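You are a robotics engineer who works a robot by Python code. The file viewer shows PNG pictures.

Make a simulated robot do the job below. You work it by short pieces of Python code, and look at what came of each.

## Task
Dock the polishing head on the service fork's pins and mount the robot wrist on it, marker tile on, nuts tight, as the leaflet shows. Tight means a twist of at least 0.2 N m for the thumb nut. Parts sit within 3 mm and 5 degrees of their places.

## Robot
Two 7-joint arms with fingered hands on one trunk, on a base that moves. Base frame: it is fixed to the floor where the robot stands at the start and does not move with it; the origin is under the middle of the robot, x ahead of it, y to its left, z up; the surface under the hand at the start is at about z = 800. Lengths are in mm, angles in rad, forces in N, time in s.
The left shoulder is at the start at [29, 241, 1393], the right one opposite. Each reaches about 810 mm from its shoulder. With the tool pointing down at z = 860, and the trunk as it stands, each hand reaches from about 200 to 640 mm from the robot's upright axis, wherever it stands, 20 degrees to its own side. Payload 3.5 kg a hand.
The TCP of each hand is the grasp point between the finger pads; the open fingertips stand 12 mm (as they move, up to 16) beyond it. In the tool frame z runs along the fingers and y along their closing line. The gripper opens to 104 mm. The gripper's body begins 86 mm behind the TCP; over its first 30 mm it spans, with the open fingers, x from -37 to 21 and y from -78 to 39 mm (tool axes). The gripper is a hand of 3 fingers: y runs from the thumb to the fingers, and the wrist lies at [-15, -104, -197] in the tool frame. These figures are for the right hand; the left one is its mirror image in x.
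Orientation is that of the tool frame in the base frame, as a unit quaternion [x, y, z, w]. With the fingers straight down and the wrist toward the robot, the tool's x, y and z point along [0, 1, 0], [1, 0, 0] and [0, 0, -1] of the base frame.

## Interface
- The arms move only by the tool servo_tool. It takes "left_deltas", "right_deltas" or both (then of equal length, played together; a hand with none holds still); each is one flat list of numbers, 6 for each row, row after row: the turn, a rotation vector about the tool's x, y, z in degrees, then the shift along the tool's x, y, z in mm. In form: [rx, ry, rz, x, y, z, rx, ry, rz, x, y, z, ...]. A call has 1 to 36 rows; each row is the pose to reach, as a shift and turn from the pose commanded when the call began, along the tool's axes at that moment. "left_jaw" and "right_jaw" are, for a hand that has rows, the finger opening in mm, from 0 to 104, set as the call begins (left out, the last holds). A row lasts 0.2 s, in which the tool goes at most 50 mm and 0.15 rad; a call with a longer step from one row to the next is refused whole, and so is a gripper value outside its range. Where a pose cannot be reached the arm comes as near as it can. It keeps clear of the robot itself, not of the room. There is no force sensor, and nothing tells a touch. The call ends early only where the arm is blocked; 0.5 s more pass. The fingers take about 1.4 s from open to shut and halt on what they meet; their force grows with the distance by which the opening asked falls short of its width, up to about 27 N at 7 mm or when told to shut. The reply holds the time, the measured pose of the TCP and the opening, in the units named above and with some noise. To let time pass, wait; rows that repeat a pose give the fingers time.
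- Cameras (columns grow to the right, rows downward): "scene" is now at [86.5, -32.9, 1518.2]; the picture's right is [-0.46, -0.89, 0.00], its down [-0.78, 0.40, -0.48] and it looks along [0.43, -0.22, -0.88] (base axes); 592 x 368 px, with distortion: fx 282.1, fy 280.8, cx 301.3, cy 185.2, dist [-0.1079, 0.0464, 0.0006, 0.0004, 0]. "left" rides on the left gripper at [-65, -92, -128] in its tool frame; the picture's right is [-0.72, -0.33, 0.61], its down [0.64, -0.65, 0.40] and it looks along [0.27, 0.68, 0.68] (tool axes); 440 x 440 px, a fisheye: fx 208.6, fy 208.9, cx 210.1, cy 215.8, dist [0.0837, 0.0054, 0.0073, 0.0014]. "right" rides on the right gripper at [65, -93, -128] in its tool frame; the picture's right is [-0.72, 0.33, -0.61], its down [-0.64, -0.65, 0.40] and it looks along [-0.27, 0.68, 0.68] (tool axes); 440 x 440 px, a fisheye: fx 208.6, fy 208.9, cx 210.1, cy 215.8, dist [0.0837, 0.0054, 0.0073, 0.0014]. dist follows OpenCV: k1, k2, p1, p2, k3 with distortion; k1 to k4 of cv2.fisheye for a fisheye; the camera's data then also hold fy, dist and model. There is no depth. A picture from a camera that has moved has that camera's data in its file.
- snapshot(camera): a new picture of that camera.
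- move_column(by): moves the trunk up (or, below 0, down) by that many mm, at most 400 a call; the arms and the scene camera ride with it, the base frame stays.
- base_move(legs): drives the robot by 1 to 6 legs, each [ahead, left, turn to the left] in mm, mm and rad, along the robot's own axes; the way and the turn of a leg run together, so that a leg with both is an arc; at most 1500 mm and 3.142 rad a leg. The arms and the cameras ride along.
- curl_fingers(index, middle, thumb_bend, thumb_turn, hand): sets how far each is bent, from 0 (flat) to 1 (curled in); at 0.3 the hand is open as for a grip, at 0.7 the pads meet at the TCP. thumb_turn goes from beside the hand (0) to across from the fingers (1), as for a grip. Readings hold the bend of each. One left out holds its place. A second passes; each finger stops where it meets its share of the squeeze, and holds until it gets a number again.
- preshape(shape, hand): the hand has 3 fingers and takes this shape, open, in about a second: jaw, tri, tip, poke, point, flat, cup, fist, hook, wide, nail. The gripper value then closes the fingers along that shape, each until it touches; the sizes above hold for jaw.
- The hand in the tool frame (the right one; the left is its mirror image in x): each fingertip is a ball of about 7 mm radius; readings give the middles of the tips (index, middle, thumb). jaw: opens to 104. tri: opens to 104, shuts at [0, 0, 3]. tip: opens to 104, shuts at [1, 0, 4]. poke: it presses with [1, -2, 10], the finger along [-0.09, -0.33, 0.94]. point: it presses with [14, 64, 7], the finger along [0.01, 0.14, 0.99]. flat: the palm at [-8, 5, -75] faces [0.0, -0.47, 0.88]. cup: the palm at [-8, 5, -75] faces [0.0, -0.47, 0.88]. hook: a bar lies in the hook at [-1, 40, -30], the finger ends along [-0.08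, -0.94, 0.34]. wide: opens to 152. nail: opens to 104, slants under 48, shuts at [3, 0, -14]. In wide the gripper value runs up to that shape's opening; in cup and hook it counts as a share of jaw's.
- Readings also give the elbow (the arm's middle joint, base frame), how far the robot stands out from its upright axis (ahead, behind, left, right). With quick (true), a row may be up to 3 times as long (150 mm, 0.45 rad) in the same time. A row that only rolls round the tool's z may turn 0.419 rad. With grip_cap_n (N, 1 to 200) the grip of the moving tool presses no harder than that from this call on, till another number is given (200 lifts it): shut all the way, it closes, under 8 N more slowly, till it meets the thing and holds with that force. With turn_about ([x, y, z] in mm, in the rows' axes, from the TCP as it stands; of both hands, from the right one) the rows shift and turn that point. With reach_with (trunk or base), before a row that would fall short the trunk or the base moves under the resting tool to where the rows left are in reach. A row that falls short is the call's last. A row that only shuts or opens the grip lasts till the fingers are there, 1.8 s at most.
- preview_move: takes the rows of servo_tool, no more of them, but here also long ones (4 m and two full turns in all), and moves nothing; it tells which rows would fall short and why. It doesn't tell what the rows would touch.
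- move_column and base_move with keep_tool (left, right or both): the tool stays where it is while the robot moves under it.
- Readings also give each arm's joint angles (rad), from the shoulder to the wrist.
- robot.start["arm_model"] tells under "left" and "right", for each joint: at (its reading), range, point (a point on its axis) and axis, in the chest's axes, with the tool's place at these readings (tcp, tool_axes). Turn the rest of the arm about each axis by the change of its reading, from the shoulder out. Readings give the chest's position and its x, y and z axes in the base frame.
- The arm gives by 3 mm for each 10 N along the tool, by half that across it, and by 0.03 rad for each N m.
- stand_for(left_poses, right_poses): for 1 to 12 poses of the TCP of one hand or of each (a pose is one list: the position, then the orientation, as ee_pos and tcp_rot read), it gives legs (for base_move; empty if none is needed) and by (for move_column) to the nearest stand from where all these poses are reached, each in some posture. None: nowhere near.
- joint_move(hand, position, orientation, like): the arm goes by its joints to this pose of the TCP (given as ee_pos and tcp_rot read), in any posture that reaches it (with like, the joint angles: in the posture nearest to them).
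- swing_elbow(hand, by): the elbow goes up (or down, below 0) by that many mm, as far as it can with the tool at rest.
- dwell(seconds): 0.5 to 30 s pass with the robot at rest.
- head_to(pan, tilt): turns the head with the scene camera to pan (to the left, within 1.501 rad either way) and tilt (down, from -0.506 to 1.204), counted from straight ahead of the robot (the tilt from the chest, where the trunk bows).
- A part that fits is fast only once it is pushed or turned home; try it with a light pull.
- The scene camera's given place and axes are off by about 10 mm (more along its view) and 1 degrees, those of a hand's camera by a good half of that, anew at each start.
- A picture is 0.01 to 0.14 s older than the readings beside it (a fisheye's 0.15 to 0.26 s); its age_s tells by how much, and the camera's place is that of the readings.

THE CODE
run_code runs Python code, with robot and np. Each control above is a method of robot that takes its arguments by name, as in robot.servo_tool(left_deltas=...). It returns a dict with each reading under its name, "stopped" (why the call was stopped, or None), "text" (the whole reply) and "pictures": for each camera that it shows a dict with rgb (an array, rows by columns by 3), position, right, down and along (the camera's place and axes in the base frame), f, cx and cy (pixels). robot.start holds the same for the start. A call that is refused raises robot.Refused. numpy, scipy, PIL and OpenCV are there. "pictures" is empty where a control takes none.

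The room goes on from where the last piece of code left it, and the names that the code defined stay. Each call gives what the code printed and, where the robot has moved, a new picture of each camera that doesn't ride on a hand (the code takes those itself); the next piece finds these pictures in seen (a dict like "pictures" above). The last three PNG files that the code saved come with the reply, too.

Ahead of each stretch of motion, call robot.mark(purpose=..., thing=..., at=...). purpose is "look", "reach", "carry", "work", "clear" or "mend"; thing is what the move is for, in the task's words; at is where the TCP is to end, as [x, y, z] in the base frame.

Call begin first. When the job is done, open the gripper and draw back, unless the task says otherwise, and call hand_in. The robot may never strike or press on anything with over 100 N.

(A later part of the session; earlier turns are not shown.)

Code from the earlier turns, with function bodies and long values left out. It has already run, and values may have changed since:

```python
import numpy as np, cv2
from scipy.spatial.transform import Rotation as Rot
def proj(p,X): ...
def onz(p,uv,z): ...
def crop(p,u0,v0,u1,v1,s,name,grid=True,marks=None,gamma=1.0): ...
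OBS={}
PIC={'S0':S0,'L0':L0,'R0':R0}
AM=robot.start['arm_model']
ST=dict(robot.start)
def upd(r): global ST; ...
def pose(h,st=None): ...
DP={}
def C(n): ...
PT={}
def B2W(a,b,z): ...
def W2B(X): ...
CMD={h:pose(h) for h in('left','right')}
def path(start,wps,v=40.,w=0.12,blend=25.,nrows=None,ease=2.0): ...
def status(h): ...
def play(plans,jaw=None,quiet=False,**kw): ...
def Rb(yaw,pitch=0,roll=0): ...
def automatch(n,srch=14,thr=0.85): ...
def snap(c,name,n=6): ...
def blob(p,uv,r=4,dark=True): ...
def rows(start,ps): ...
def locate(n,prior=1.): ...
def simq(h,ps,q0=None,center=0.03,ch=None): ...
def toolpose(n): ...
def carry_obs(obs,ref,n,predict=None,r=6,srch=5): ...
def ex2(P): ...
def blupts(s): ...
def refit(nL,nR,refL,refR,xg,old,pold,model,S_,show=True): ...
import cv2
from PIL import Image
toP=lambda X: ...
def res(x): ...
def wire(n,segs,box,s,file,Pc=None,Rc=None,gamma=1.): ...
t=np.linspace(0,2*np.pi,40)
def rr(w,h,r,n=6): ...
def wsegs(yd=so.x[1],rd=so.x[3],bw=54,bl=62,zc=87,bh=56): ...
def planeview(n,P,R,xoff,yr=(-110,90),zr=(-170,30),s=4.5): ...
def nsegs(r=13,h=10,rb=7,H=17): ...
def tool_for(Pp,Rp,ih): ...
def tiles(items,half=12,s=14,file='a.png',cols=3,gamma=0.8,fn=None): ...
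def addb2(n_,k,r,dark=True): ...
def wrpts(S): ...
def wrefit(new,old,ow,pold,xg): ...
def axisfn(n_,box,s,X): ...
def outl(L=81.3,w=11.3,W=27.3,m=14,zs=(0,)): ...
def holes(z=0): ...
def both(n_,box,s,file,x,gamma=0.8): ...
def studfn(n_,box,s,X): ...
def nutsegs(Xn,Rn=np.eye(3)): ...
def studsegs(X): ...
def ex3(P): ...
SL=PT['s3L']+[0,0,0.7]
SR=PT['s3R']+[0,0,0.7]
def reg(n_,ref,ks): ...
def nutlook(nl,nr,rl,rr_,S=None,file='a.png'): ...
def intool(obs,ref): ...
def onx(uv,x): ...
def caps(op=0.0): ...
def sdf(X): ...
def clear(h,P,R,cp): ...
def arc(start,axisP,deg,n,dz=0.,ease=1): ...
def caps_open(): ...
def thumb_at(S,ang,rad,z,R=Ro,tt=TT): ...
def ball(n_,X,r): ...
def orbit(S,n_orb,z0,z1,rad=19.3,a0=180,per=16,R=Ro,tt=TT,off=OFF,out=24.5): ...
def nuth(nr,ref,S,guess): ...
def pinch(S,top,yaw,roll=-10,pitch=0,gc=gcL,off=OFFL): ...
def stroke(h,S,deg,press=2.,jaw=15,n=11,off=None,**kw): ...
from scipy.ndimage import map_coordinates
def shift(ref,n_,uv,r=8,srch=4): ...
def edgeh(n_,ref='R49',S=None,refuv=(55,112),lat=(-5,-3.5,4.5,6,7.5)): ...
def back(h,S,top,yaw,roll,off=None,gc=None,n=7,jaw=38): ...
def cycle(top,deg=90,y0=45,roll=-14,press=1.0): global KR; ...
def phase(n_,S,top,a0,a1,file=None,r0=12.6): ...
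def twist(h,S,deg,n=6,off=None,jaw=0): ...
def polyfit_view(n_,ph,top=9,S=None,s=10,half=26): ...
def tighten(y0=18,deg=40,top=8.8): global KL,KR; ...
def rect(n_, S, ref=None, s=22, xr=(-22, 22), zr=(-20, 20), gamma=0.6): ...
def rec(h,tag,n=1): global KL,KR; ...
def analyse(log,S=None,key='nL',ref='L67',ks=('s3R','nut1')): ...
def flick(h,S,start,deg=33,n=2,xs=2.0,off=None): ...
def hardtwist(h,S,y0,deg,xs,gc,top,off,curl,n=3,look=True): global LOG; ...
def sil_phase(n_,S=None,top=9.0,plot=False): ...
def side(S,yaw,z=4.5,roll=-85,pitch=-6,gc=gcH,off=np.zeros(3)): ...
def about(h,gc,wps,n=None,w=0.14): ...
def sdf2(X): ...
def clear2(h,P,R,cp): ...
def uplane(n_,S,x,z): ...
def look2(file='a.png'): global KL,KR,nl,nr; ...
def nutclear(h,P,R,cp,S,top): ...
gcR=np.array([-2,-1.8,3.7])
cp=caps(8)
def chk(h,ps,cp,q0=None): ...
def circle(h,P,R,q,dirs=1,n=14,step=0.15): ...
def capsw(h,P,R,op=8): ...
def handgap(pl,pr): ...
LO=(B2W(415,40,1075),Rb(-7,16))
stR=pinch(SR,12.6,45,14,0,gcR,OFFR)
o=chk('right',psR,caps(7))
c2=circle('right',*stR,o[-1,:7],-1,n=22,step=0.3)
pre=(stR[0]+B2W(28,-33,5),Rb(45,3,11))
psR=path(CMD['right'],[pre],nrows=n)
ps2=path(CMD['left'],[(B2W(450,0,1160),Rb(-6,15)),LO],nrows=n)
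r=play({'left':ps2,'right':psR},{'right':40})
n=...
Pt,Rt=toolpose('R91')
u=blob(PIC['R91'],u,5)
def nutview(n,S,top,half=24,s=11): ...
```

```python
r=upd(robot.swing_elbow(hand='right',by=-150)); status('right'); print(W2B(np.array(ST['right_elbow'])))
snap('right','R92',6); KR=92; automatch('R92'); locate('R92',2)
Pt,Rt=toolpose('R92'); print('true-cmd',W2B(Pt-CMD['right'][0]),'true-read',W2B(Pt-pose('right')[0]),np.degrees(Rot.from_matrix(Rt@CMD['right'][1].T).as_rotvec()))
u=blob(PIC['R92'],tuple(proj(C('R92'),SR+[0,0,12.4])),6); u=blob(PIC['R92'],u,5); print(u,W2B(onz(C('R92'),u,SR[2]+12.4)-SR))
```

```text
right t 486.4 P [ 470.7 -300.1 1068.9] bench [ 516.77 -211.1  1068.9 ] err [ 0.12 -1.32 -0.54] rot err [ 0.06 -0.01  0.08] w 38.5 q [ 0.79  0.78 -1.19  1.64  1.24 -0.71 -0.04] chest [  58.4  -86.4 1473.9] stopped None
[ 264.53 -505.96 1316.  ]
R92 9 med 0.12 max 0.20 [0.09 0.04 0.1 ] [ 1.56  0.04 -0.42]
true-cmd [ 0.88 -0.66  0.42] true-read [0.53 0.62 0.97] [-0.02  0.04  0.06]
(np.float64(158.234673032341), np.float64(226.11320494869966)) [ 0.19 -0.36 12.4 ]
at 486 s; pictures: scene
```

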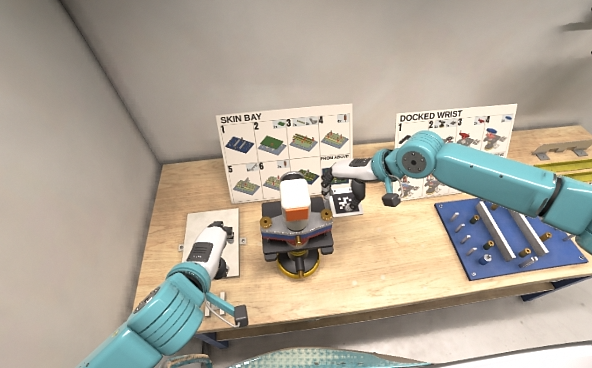

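```python
OFFR=B2W(-0.5,0.3,-0.4)
stR=pinch(SR,12.5,44,14,0,gcR,OFFR)
psR=path(CMD['right'],[stR],v=14,ease=1.5)
print([(round(clear('right',p,r_,caps(6))[0]),nutclear('right',p,r_,caps(6),SR,12.4)) for p,r_ in psR])
r=play({'right':psR})
snap('right','R93',4); KR=93; snap('left','L104',6); KL=104
automatch('R93'); locate('R93',2)
Pt,Rt=toolpose('R93'); print('true-cmd',W2B(Pt-CMD['right'][0]),'true-read',W2B(Pt-pose('right')[0]),np.degrees(Rot.from_matrix(Rt@CMD['right'][1].T).as_rotvec()))
u=blob(PIC['R93'],tuple(proj(C('R93'),SR+[0,0,12.4])),6); u=blob(PIC['R93'],u,5); Xn=onz(C('R93'),u,SR[2]+12.4); print(u,W2B(Xn-SR),'nut middle in tool',Rt.T@(Xn-[0,0,5]-Pt))
Image.fromarray(np.hstack([crop(PIC['R93'],160,190,260,300,7,None,gamma=0.7),crop(PIC['L104'],280,35,380,145,7,None,gamma=0.7)])).save('a.png')
```

```text
[(37, 17), (27, 8), (17, 3), (9, 3), (6, 4)]
right t 487.7 P [ 448.8 -262.1 1064.4] bench [ 488.43 -177.63 1064.4 ] err [ 0.27 -1.16  0.46] rot err [-0.12 -0.14  0.17] w 38.5 q [ 0.77  0.73 -1.21  1.7   1.13 -0.76  0.13] chest [  58.2  -86.4 1474. ] stopped None
R93 5 med 0.10 max 0.13 [-0.29 -0.28 -0.03] [ 1.05 -1.66  1.15]
true-cmd [ 3.75 -3.41  0.89] true-read [ 3.28 -2.32  0.44] [-0.29 -0.52  0.17]
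(np.float64(203.0044762757386), np.float64(254.60429722470903)) [ 0.71 -0.33 12.4 ] nut middle in tool [ 1.56 -1.71  5.16]
at 488 s; pictures: scene, a.png
```

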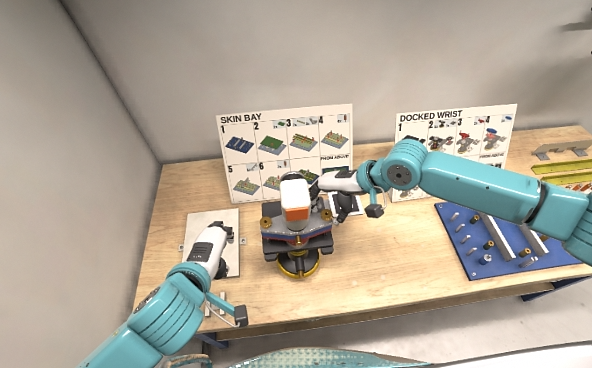

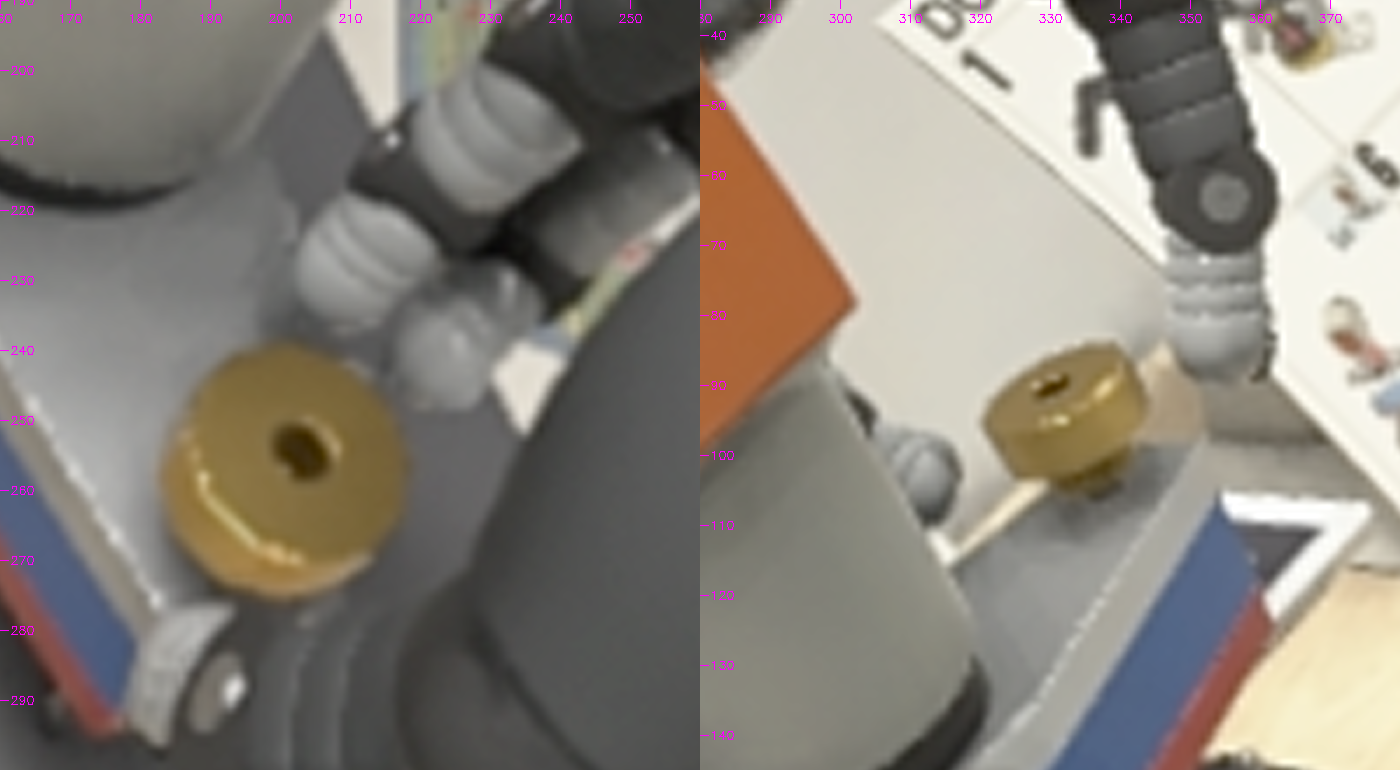

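```python
snap('right','R94',6); KR=94
automatch('R94'); 
DP['R94']=np.zeros(6)
u=blob(PIC['R94'],(203,254.6),6); u=blob(PIC['R94'],u,5); Xn=onz(C('R94'),u,SR[2]+12.4); Pt,Rt=toolpose('R94'); print(u,'by readings',W2B(Xn-SR),'nut middle in tool',Rt.T@(Xn-[0,0,5]-Pt))
locate('R94',2)
Pt,Rt=toolpose('R94'); print('true-cmd',W2B(Pt-CMD['right'][0]),'true-read',W2B(Pt-pose('right')[0]),np.degrees(Rot.from_matrix(Rt@CMD['right'][1].T).as_rotvec()))
Xn=onz(C('R94'),u,SR[2]+12.4); print(u,W2B(Xn-SR),'nut middle in tool',Rt.T@(Xn-[0,0,5]-Pt))
print([k for k,o in OBS.items() if any(m=='R94' for m,_ in o)])
DP['L104']=DP['L103']; automatch('L104'); locate('L104',2)
def ballview(n,h,P,R,box,s):
    im=crop(PIC[n],*box,s,None,gamma=0.7); c=C(n)
    for f_ in ST[h+'_fingertips']:
        X=P+R@np.array(f_); v=X-c['position']; v/=np.linalg.norm(v); e1=np.cross(v,[0,0,1]); e1/=np.linalg.norm(e1); e2=np.cross(v,e1)
        uv=(proj(c,X+7*(np.outer(np.cos(t),e1)+np.outer(np.sin(t),e2)))-box[:2])*s
        cv2.polylines(im,[np.round(uv*8).astype(np.int32)],False,(0,255,0),1,cv2.LINE_AA,3)
    return im
Image.fromarray(np.hstack([ballview('L104','right',*pose('right'),(295,60,375,125),10),ballview('L104','right',Pt,Rt,(295,60,375,125),10)])).save('a.png')
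Image.fromarray(ballview('R94','right',Pt,Rt,(160,190,260,310),7)).save('b.png')
```

```text
(np.float64(203.00543863797589), np.float64(254.6143296287538)) by readings [-2.26  1.21 12.4 ] nut middle in tool [ 2.1  -2.64  3.77]
R94 5 med 0.08 max 0.13 [-0.29 -0.28 -0.03] [ 1.05 -1.63  1.14]
true-cmd [ 3.74 -3.39  0.89] true-read [ 3.27 -2.3   0.43] [-0.29 -0.52  0.17]
(np.float64(203.00543863797589), np.float64(254.6143296287538)) [ 0.7  -0.32 12.4 ] nut middle in tool [ 1.56 -1.72  5.16]
['sk8', 'dk0', 'dk1', 'tb0', 'tb2']
L104 27 med 0.08 max 2.34 [0.05 0.06 0.02] [-0.27  0.4  -0.45]
at 488 s; pictures: a.png, b.png
```

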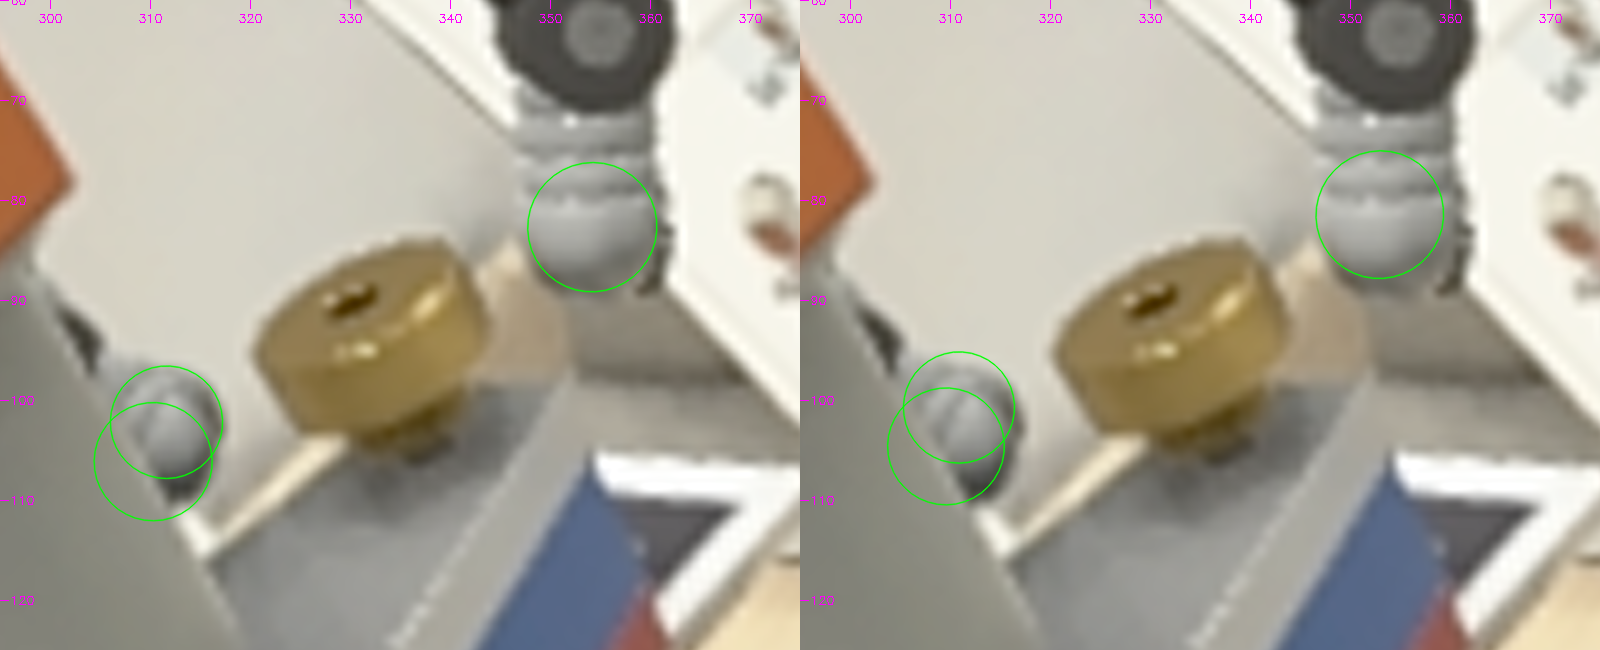

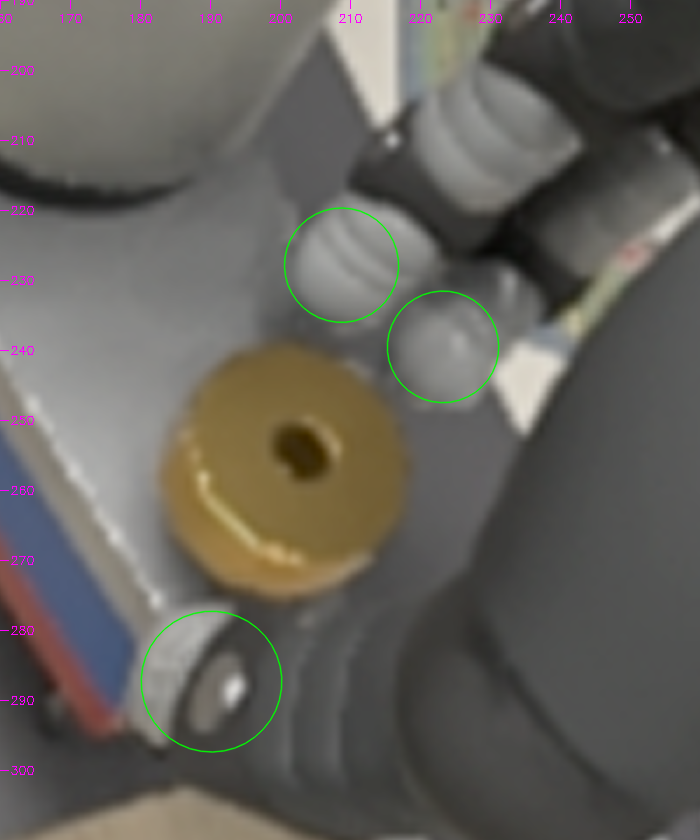

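```python
r=robot.snapshot(camera='right'); print({k:v for k,v in r['pictures']['right'].items() if k!='rgb'}); print(r.get('time_s'), r['text'][:600])
print([ (W2B(p-stR[0]).round(1),np.degrees(Rot.from_matrix(r_@stR[1].T).as_rotvec()).round(2)) for p,r_ in psR])
```

```text
{'position': array([ 354.5, -286.5, 1202.4]), 'right': array([ 0.74, -0.52,  0.42]), 'down': array([-0.25, -0.8 , -0.55]), 'along': array([ 0.62,  0.3 , -0.72]), 'f': 208.6, 'cx': 210.1, 'cy': 215.8, 'fy': 208.9, 'dist': array([0.08, 0.01, 0.01, 0.  ]), 'model': 'fisheye', 'age_s': 0.219}
None taken
[(array([ 25.6, -30. ,   4.9]), array([-0.72, -3.75,  0.83])), (array([ 18.1, -21.2,   3.5]), array([-0.51, -2.65,  0.59])), (array([ 10. , -11.7,   1.9]), array([-0.28, -1.46,  0.32])), (array([ 2.6, -3. ,  0.5]), array([-0.07, -0.38,  0.08])), (array([0., 0., 0.]), array([-0.,  0.,  0.]))]
at 488 s; pictures: none, as the robot has not moved
```

```python
def hR(n): return edgeh(n,ref='L104',S=SR,refuv=(352,112),lat=(-6,-4,-2,0,2,4,6))
print('start',hR('L104'))
robot.mark(purpose='work',thing='thumb nut',at=[float(x) for x in stR[0]])
def turnR(deg=88,press=1.0,n=7):
    P,R=CMD['right']; ps=[(P,R),(P+[0,0,-press/2],R),(P+[0,0,-press],R)]; ps+=arc(ps[-1],SR+OFFR,-deg,n,dz=-0.25)
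    r=play({'right':ps},{'right':15},quick=True,quiet=True,grip_cap_n=10)
    P2,R2=pose('right')
    print('turn err',W2B(P2-CMD['right'][0]).round(1),np.degrees(Rot.from_matrix(R2@CMD['right'][1].T).as_rotvec()).round(1),ST['right_fingertips'],'elbow',W2B(np.array(ST['right_elbow'])).round(),np.round(ST['right_joint angles'],2),ST['time_s'])
    return r
P,R=CMD['right']; print([round(clear('right',p,r_,caps(0))[0]) for p,r_ in arc((P,R),SR+OFFR,-88,8)])
r=turnR(88,1.5,8)
snap('right','R95',4); KR=95; snap('left','L105',4); KL=105
Image.fromarray(np.hstack([crop(PIC['R95'],160,190,260,300,7,None,gamma=0.7),crop(PIC['L105'],280,35,380,145,7,None,gamma=0.7)])).save('a.png')
```

```text
start (11.85, array([11.8, 11.9, 11.9, 11.9, 11.8, 11.8, 11.7]), array([0., 0.]))
[11, 17, 24, 28, 29, 21, 13, 9]
turn err [-0.4  0.1  2.4] [ 0.6 -0.1  0.1] [[5.6, 16.0, 3.1], [-10.5, 14.8, 3.2], [0.3, -19.0, 3.3]] elbow [ 213. -378. 1201.] [ 0.36  0.29 -0.92  1.87 -0.21 -1.7   1.71] 490.9
at 491 s; pictures: scene, a.png
```

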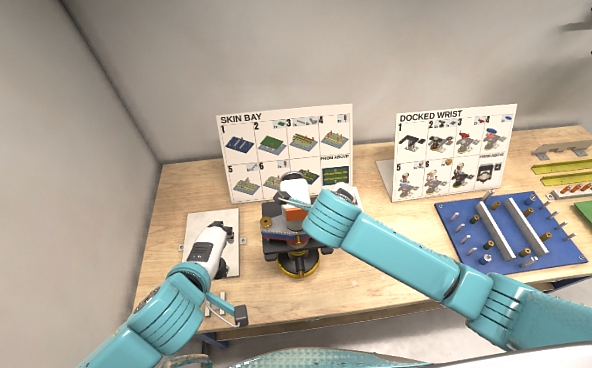

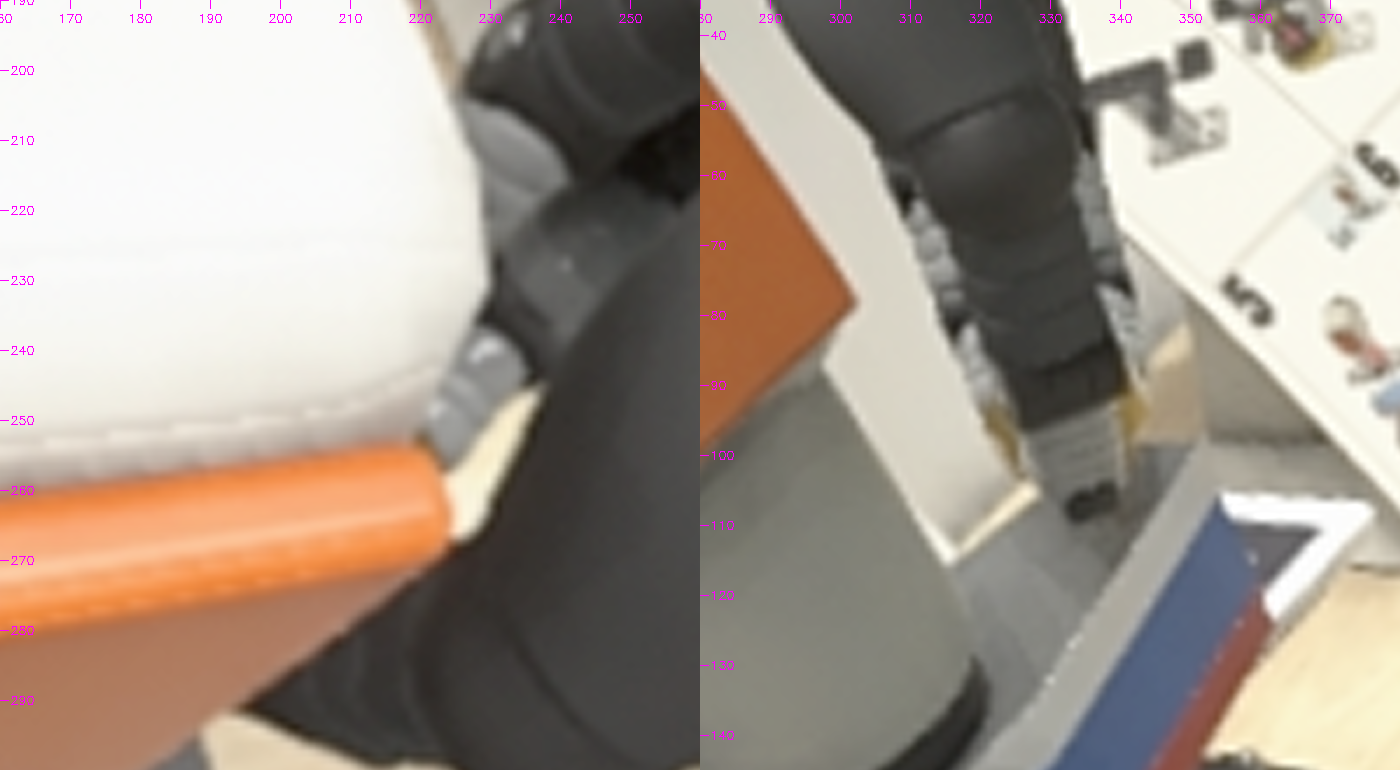

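```python
HS=[hR('L104')[0]]
def backR(top,y0=44):
    global KL
    r=play({'right':back('right',SR,top,y0,14,OFFR,gcR)},{'right':38},quiet=True,quick=True)
    KL+=1; snap('left','L%d'%KL); e=hR('L%d'%KL); HS.append(e[0]); print(KL,'height',e[0],e[1],e[2].round(2)); return r
r=backR(12.5)
if not r['stopped'] and HS[-1]<HS[0]+0.2:
    r=turnR(88,1.0)
    if not r['stopped']: r=backR(12.3)
Image.fromarray(np.hstack([crop(PIC[n],305,70,360,120,9,None,gamma=0.7) for n in('L104','L%d'%(KL-1),'L%d'%KL)])).save('a.png')
```

```text
106 height 11.7 [11.7 11.8 11.6 11.9 11.7 11.7 11.7] [0. 0.]
turn err [-0.7 -0.1  1.4] [ 0.2 -0.1  0.3] [[6.8, 15.8, 2.0], [-10.5, 16.7, 2.6], [0.0, -18.8, 1.5]] elbow [ 217. -383. 1205.] [ 0.38  0.3  -0.95  1.87 -0.2  -1.71  1.74] 496.7
107 height 11.35 [11.2 11.1 11.4 11.3 11.4 11.5 11.2] [0.12 0.  ]
at 500 s; pictures: scene, a.png
```

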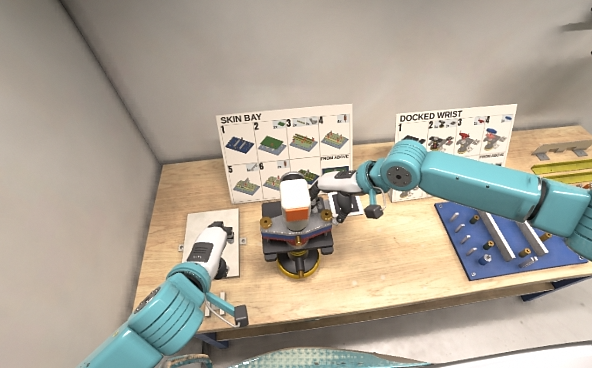

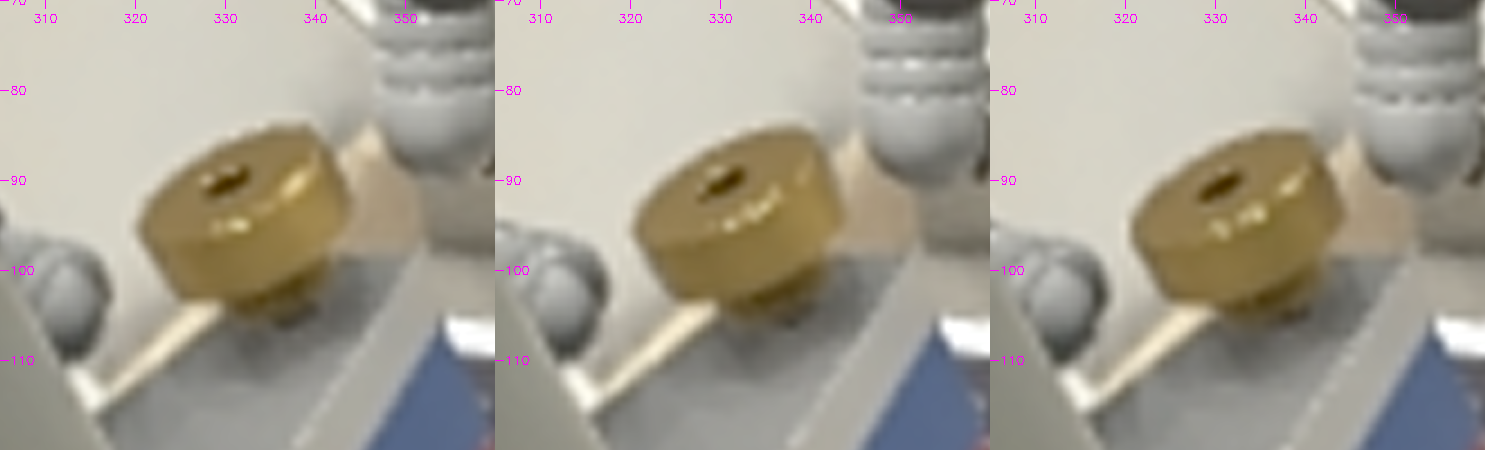

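```python
top=12.1
for i in range(6):
    r=turnR(88,1.0)
    if r['stopped'] or abs(ST['right_fingertips'][2][0])>2.5: print('resistance'); break
    top-=0.22; r=backR(top)
    if r['stopped']: break
print(HS,top)
Image.fromarray(np.hstack([crop(PIC[n],305,70,360,120,9,None,gamma=0.7) for n in('L104','L%d'%(KL-3),'L%d'%KL)])).save('a.png')
```

```text
turn err [-1.1  1.2  1.7] [0.1 0.  0.1] [[5.7, 16.6, 3.8], [-11.3, 16.4, 3.6], [0.7, -19.7, 1.3]] elbow [ 221. -383. 1207.] [ 0.4   0.31 -0.97  1.87 -0.18 -1.72  1.76] 502.7
108 height 11.4 [11.3 11.3 11.4 11.4 11.4 11.6 11.2] [0. 0.]
turn err [-1.3 -0.7  0.3] [ 0.1  0.  -0.2] [[6.4, 16.1, 4.5], [-10.9, 14.9, 4.0], [-0.2, -19.3, 3.2]] elbow [ 226. -386. 1211.] [ 0.41  0.32 -0.99  1.87 -0.17 -1.72  1.78] 508.6
109 height 11.0 [10.8 10.9 11.  11.1 11.1 11.4 10.8] [0.12 0.  ]
turn err [-0.6  0.3  1.6] [ 0.1  0.1 -0.5] [[7.3, 15.5, 4.3], [-10.8, 16.7, 3.3], [-0.8, -19.3, 3.8]] elbow [ 228. -385. 1212.] [ 0.43  0.32 -1.    1.87 -0.16 -1.73  1.8 ] 514.8
110 height 10.75 [10.7 10.8 10.7 10.9 10.6 10.7 10.7] [0. 0.]
turn err [-1.2  1.1  0.6] [0.2 0.  0.2] [[5.5, 17.6, 2.3], [-10.4, 16.2, 3.2], [0.0, -18.4, 3.2]] elbow [ 233. -390. 1216.] [ 0.44  0.34 -1.03  1.87 -0.14 -1.72  1.81] 520.8
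111 height 10.6 [10.5 10.6 10.8 10.7 10.5 10.6 10.4] [0.12 0.  ]
turn err [0.4 0.5 0.5] [ 0.3 -0.1 -0.5] [[5.8, 16.4, 3.3], [-11.1, 17.6, 2.5], [0.4, -20.7, 2.2]] elbow [ 233. -389. 1218.] [ 0.46  0.34 -1.04  1.86 -0.13 -1.72  1.84] 526.7
112 height 10.35 [10.3 10.5 10.5 10.3 10.3 10.3 10.1] [0. 0.]
turn err [1.  0.6 0.3] [ 0.1 -0.2  0.2] [[6.5, 16.7, 2.9], [-10.9, 16.6, 3.1], [0.4, -19.0, 3.5]] elbow [ 235. -396. 1222.] [ 0.47  0.35 -1.06  1.87 -0.11 -1.72  1.85] 532.8
113 height 10.05 [10.1  9.9 10.1 10.  10.1 10.   9.9] [-0.12 -0.12]
[11.85, 11.7, 11.35, 11.4, 11.0, 10.75, 10.6, 10.35, 10.05] 10.779999999999996
at 536 s; pictures: scene, a.png
```

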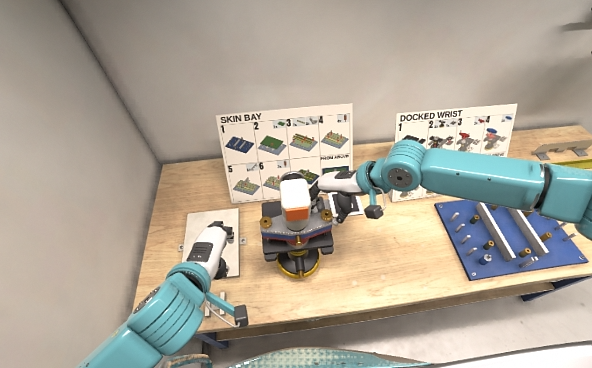

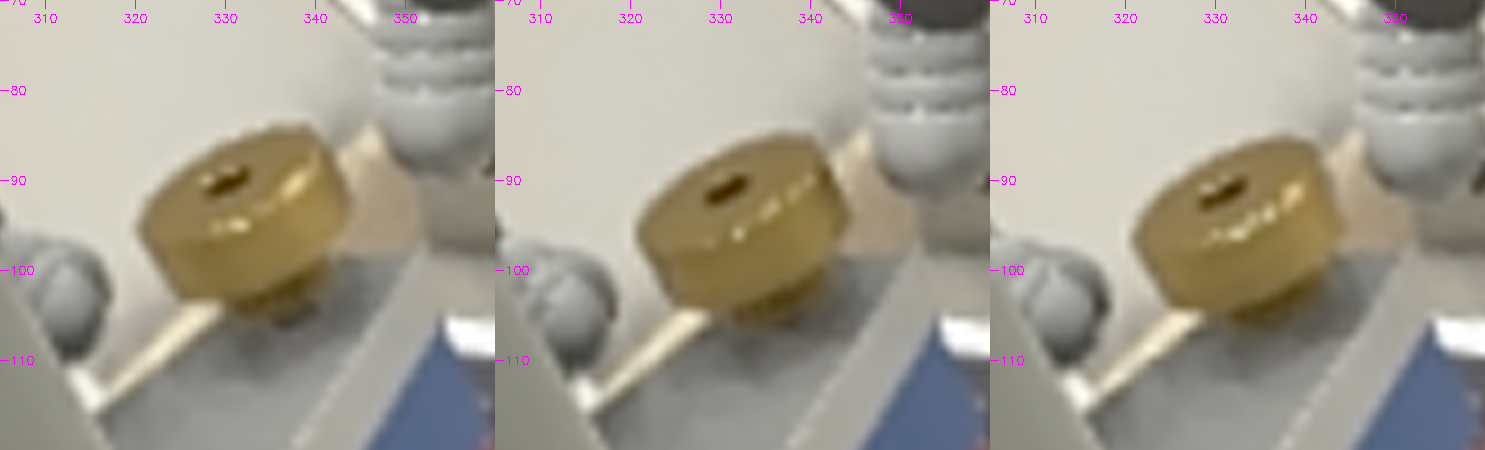

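```python
for i in range(6):
    r=turnR(88,1.0)
    if r['stopped'] or abs(ST['right_fingertips'][2][0])>2.5: print('resistance'); break
    top=max(top-0.22,9.3); r=backR(top)
    if r['stopped']: break
print(HS,top)
Image.fromarray(np.hstack([crop(PIC[n],305,70,360,120,9,None,gamma=0.7) for n in('L104','L%d'%(KL-3),'L%d'%KL)])).save('a.png')
```

```text
turn err [-0.2  0.9  1.5] [-0.2 -0.2 -0.1] [[7.1, 16.0, 2.8], [-11.4, 16.5, 2.8], [0.0, -18.4, 2.5]] elbow [ 239. -397. 1222.] [ 0.49  0.36 -1.09  1.87 -0.09 -1.73  1.87] 538.8
114 height 9.8 [9.6 9.7 9.8 9.9 9.8 9.7 9.8] [ 0.   -0.12]
turn err [-1.   0.5  0.1] [ 0.2 -0.2 -0.1] [[6.5, 14.6, 3.9], [-11.1, 15.7, 3.0], [-0.2, -19.3, 3.8]] elbow [ 240. -397. 1225.] [ 0.5   0.37 -1.1   1.87 -0.08 -1.73  1.89] 544.7
115 height 9.7 [9.5 9.8 9.8 9.9 9.7 9.7 9.6] [ 0.   -0.12]
turn err [-1.3  0.   0.6] [ 0.  -0.1 -0.2] [[5.8, 16.2, 3.7], [-11.1, 17.0, 2.5], [-0.3, -19.0, 3.2]] elbow [ 247. -404. 1228.] [ 0.52  0.38 -1.13  1.86 -0.06 -1.73  1.91] 550.7
116 height 9.5 [9.4 9.3 9.7 9.5 9.5 9.7 9.5] [0.12 0.  ]
turn err [-1.1  0.8  1.3] [ 0.1 -0.1 -0. ] [[7.1, 15.7, 2.7], [-11.5, 14.9, 3.0], [-0.6, -19.5, 3.6]] elbow [ 248. -401. 1228.] [ 0.53  0.38 -1.14  1.86 -0.06 -1.73  1.92] 556.6
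117 height 9.35 [9.1 9.3 9.4 9.5 9.5 9.3 9.3] [0.12 0.  ]
turn err [-2.   0.8 -0.1] [ 0.3 -0.3 -0.2] [[6.2, 17.0, 2.7], [-10.8, 16.8, 2.8], [1.5, -18.6, 2.4]] elbow [ 257. -402. 1232.] [ 0.55  0.39 -1.16  1.86 -0.04 -1.73  1.95] 562.4
118 height 9.0 [8.8 9.  9.  9.1 8.9 9.1 9. ] [ 0.12 -0.12]
turn err [-1.2  0.5  1.4] [ 0.3 -0.1  0.1] [[6.9, 17.1, 4.5], [-11.0, 17.2, 3.0], [-0.5, -18.6, 3.0]] elbow [ 255. -407. 1234.] [ 0.56  0.4  -1.18  1.87 -0.02 -1.72  1.96] 568.3
119 height 8.7 [8.7 8.8 8.8 8.8 8.7 8.7 8.5] [ 0.12 -0.12]
[11.85, 11.7, 11.35, 11.4, 11.0, 10.75, 10.6, 10.35, 10.05, 9.8, 9.7, 9.5, 9.35, 9.0, 8.7] 9.459999999999992
at 571 s; pictures: scene, a.png
```

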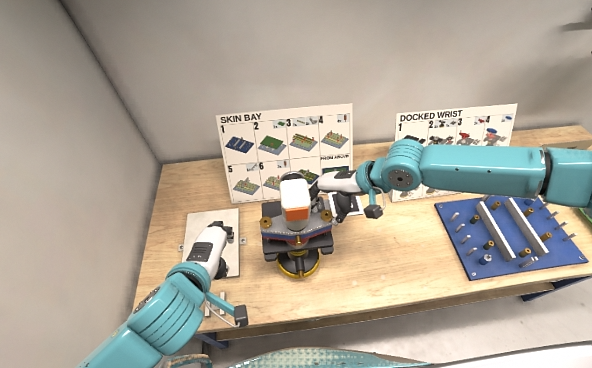

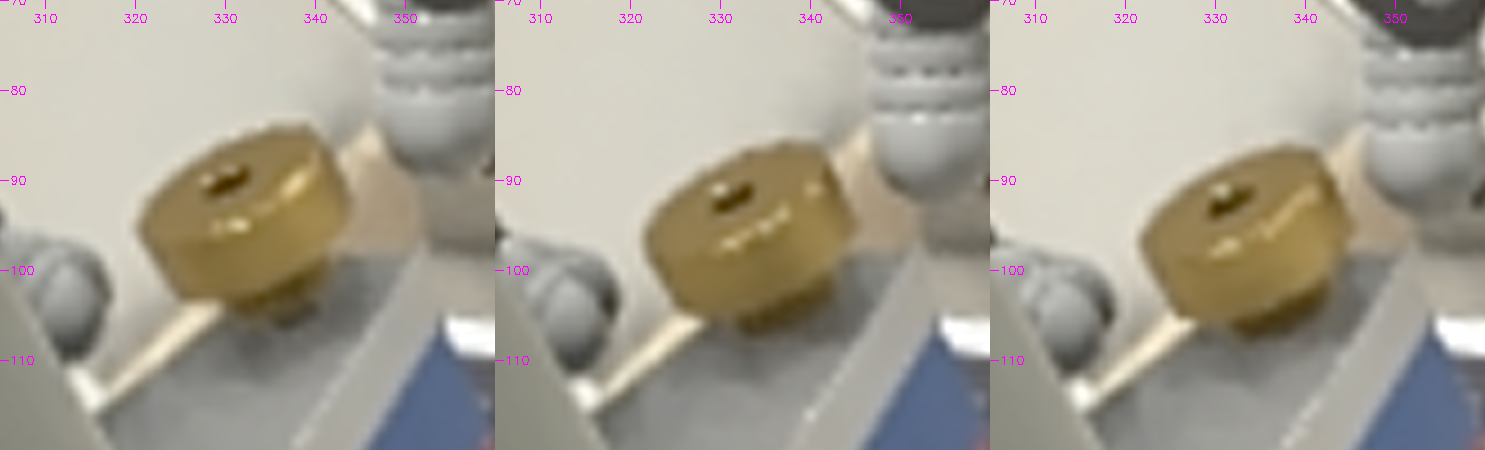

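```python
r=turnR(88,1.0)
if not r['stopped'] and abs(ST['right_fingertips'][2][0])<2.0:
    top=9.3; r=backR(top)
print(ST['right_bend'],HS[-4:])
```

```text
turn err [-0.7  1.   1.5] [ 0.3 -0.3 -0.4] [[6.1, 16.6, 3.6], [-11.1, 16.8, 3.4], [1.4, -19.2, 3.7]] elbow [ 256. -407. 1239.] [ 0.58  0.4  -1.19  1.86 -0.01 -1.73  1.98] 574.3
120 height 8.45 [8.5 8.3 8.4 8.4 8.6 8.2 8.4] [-0.12  0.12]
[0.56, 0.56, 0.54, 1.0] [9.35, 9.0, 8.7, 8.45]
at 577 s; pictures: scene
```

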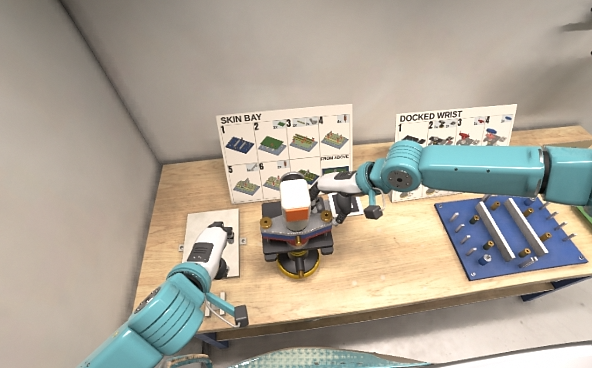

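```python
r=turnR(44,1.0,4)
snap('right','R96',4); KR=96; snap('left','L121',4); KL=121
print(ST['right_bend'])
Image.fromarray(np.hstack([crop(PIC['R96'],160,190,260,300,7,None,gamma=0.7),crop(PIC['L121'],280,35,380,145,7,None,gamma=0.7)])).save('a.png')
```

```text
turn err [-1.2  0.5  0.5] [ 0.3  0.  -0.2] [[6.4, 15.4, 3.4], [-11.8, 17.5, 3.8], [-0.1, -17.9, 2.0]] elbow [ 263. -488. 1296.] [ 0.74  0.71 -1.35  1.94  0.27 -1.08  1.47] 580.1
[0.64, 0.63, 0.6, 1.0]
at 580 s; pictures: scene, a.png
```

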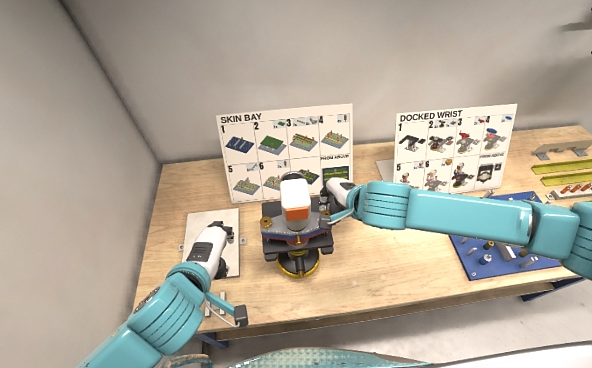

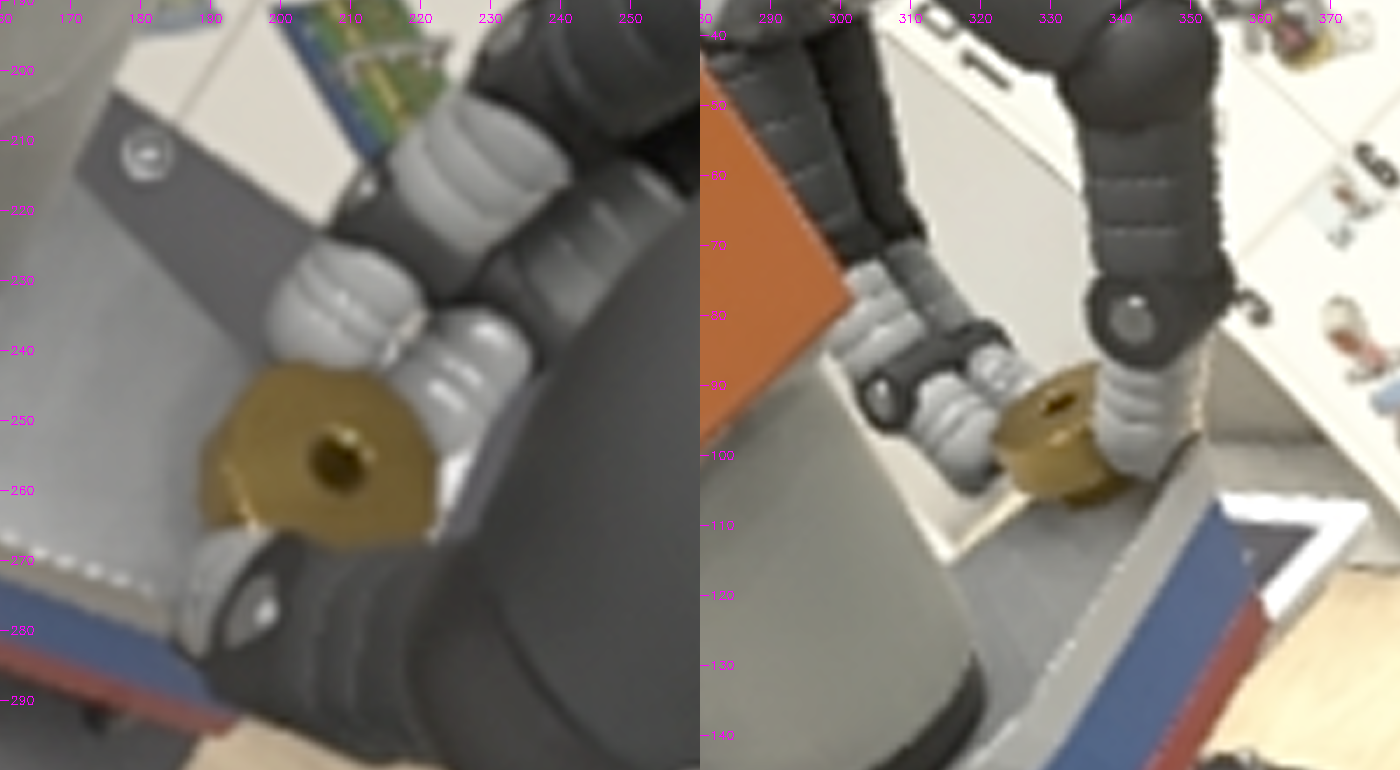

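```python
def showR(tag):
    P2,R2=pose('right')
    print(tag,'err',W2B(P2-CMD['right'][0]).round(1),np.degrees(Rot.from_matrix(R2@CMD['right'][1].T).as_rotvec()).round(1),ST['right_fingertips'],ST['right_bend'],ST['time_s'])
r=play({'right':arc(CMD['right'],SR+OFFR,-44,4,dz=-0.1)},quick=True,quiet=True); showR('end')
```

```text
end err [-1.2  0.7  2.3] [-0.1 -0.2 -0.1] [[6.4, 15.4, 3.4], [-11.8, 17.5, 3.8], [-0.1, -17.9, 2.0]] [0.64, 0.63, 0.6, 1.0] 581.2
at 581 s; pictures: scene
```

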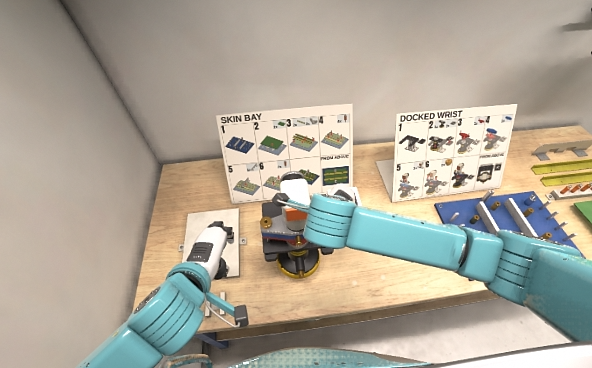

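```python
r=backR(9.2)
r=turnR(44,1.0,4); showR('half')
if abs(ST['right_fingertips'][2][0])<2.0 and not r['stopped']:
    r=play({'right':arc(CMD['right'],SR+OFFR,-44,4,dz=-0.1)},quick=True,quiet=True); showR('end')
```

```text
122 height 8.05 [7.9 7.9 8.  8.3 8.2 7.9 8. ] [ 0.   -0.12]
turn err [-0.4  0.   0.5] [ 0.2 -0.3 -0.2] [[6.9, 14.7, 3.8], [-10.9, 16.5, 2.6], [-0.9, -19.1, 2.2]] elbow [ 264. -487. 1297.] [ 0.75  0.71 -1.36  1.94  0.27 -1.07  1.48] 587.0
half err [-0.4  0.   0.5] [ 0.2 -0.3 -0.2] [[6.9, 14.7, 3.8], [-10.9, 16.5, 2.6], [-0.9, -19.1, 2.2]] [0.64, 0.64, 0.62, 1.0] 587.0
end err [0.1 0.3 1.4] [-0.  -0.4 -0. ] [[6.9, 14.7, 3.8], [-10.9, 16.5, 2.6], [-0.9, -18.2, 3.5]] [0.64, 0.64, 0.61, 1.0] 588.4
at 588 s; pictures: scene
```

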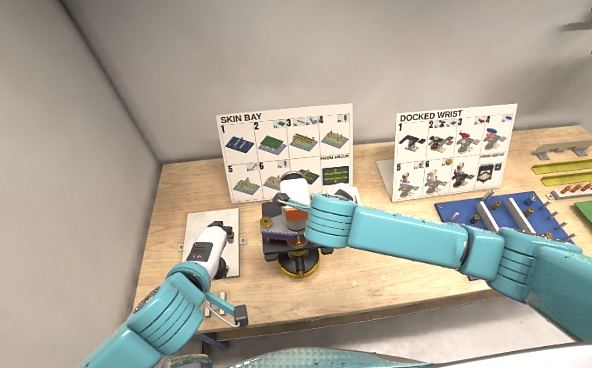

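```python
r=backR(9.0)
snap('right','R97',4); KR=97
im1=rect('L%d'%KL,SR,s=18,xr=(-20,20),zr=(-18,18)); im2=rect('L103',SL,s=18,xr=(-20,20),zr=(-18,18))
Image.fromarray(np.hstack([im1,im2])).save('a.png')
print(HS)
```

```text
123 height 8.05 [7.8 7.9 8.1 8.3 8.1 7.9 8. ] [ 0.   -0.12]
L123 elev 24.4 tan 0.453
L103 elev 29.6 tan 0.568
[11.85, 11.7, 11.35, 11.4, 11.0, 10.75, 10.6, 10.35, 10.05, 9.8, 9.7, 9.5, 9.35, 9.0, 8.7, 8.45, 8.05, 8.05]
at 591 s; pictures: scene, a.png
```

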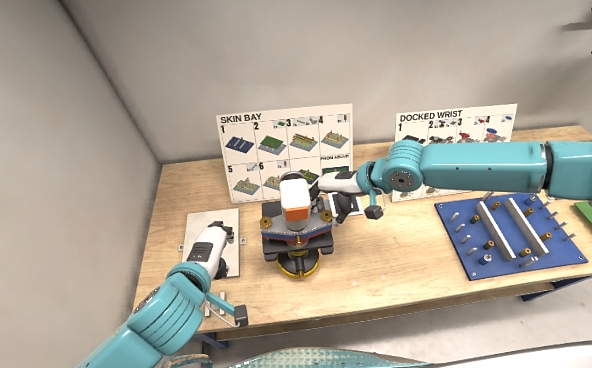

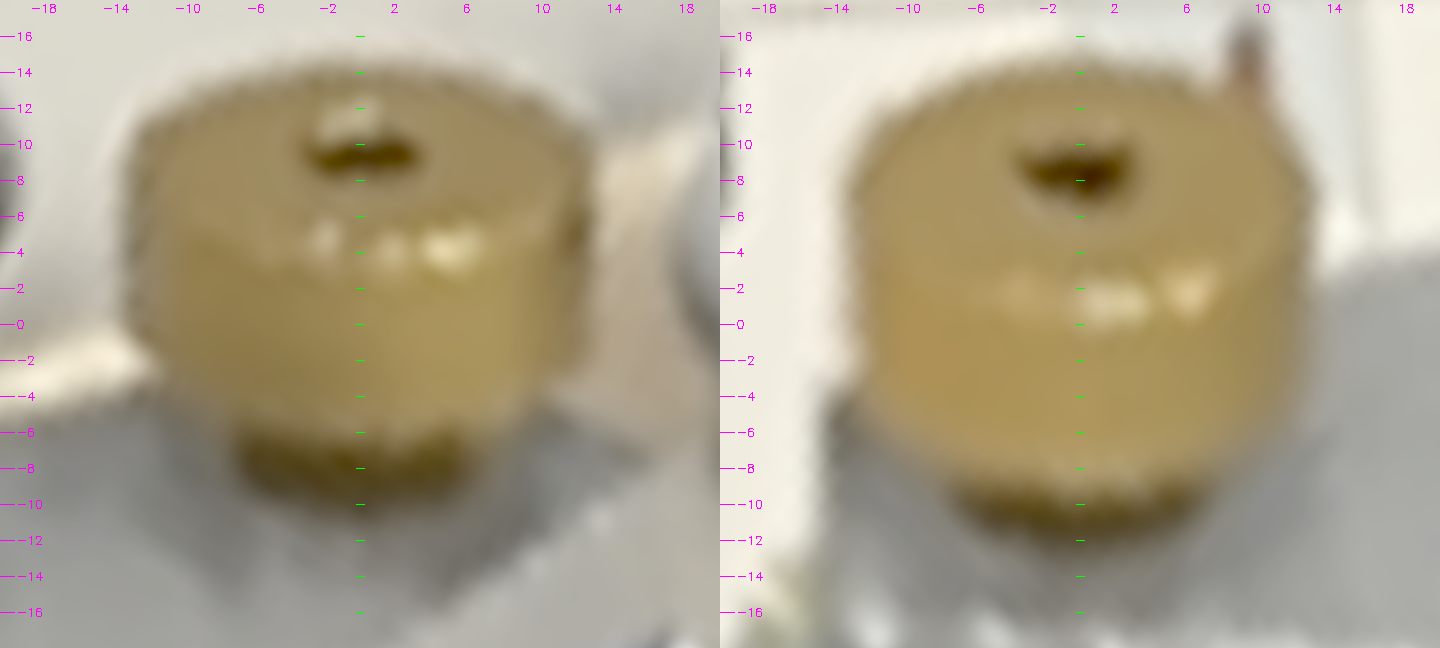

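```python
def lk(ref,n,mask,iters=15):
    A=PIC[ref]['rgb'].astype(float); B_=PIC[n]['rgb'].astype(float); ys,xs=np.nonzero(mask); d=np.zeros(2)
    A=np.stack([cv2.GaussianBlur(A[...,k],(0,0),0.8) for k in range(3)],2); B_=np.stack([cv2.GaussianBlur(B_[...,k],(0,0),0.8) for k in range(3)],2)
    a=A[ys,xs]; gx=np.gradient(A,axis=1)[ys,xs]; gy=np.gradient(A,axis=0)[ys,xs]
    for it in range(iters):
        b=np.stack([map_coordinates(B_[...,k],[ys+d[1],xs+d[0]],order=3) for k in range(3)],1)
        for k in range(3):
            g=np.polyfit(b[:,k],a[:,k],1); b[:,k]=b[:,k].mean()*g[0]+g[1]+(b[:,k]-b[:,k].mean())*a[:,k].std()/b[:,k].std()
        e=(a-b).ravel(); J=np.c_[gx.ravel(),gy.ravel()]; d+=np.linalg.lstsq(J,e,rcond=None)[0]
    return d
mB=np.zeros((440,440),bool); mB[108:150,335:368]=True
mN=np.zeros((440,440),np.uint8); c=C('L104')
ring=proj(c,SR+[0,0,10]+np.c_[13*np.cos(t),13*np.sin(t),0*t]); cv2.polylines(mN,[np.round(ring).astype(np.int32)],True,1,5); mN=mN.astype(bool); mN[:,340:]=False; mN[96:,:]=False
vz=proj(c,SR+[0,0,10])-proj(c,SR+[0,0,9]); out=[]
for k in [104]+list(range(106,121))+[122,123]:
    n='L%d'%k; s0=lk('L113',n,mB); s1=lk('L113',n,mN); out.append((s1-s0)@vz/(vz@vz)); 
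print(np.round(out,2),np.round(np.diff(out),2))
automatch('L123'); locate('L123',2)
im1=rect('L123',SR,s=18,xr=(-20,20),zr=(-18,18)); im2=rect('L123',SL,s=18,xr=(-20,20),zr=(-18,18))
Image.fromarray(np.hstack([im1,im2])).save('a.png')
```

```text
[ 1.72  1.53  1.3   1.05  0.88  0.55  0.35  0.04 -0.   -0.24 -0.48 -0.79 -0.93 -1.2  -1.47 -1.81 -1.98 -2.11] [-0.19 -0.23 -0.26 -0.16 -0.34 -0.2  -0.3  -0.04 -0.24 -0.24 -0.31 -0.14 -0.28 -0.27 -0.34 -0.17 -0.13]
L123 26 med 0.08 max 2.56 [0.07 0.06 0.03] [-0.15  0.35 -0.47]
L123 elev 24.2 tan 0.45
L123 elev 29.8 tan 0.573
at 591 s; pictures: a.png
```

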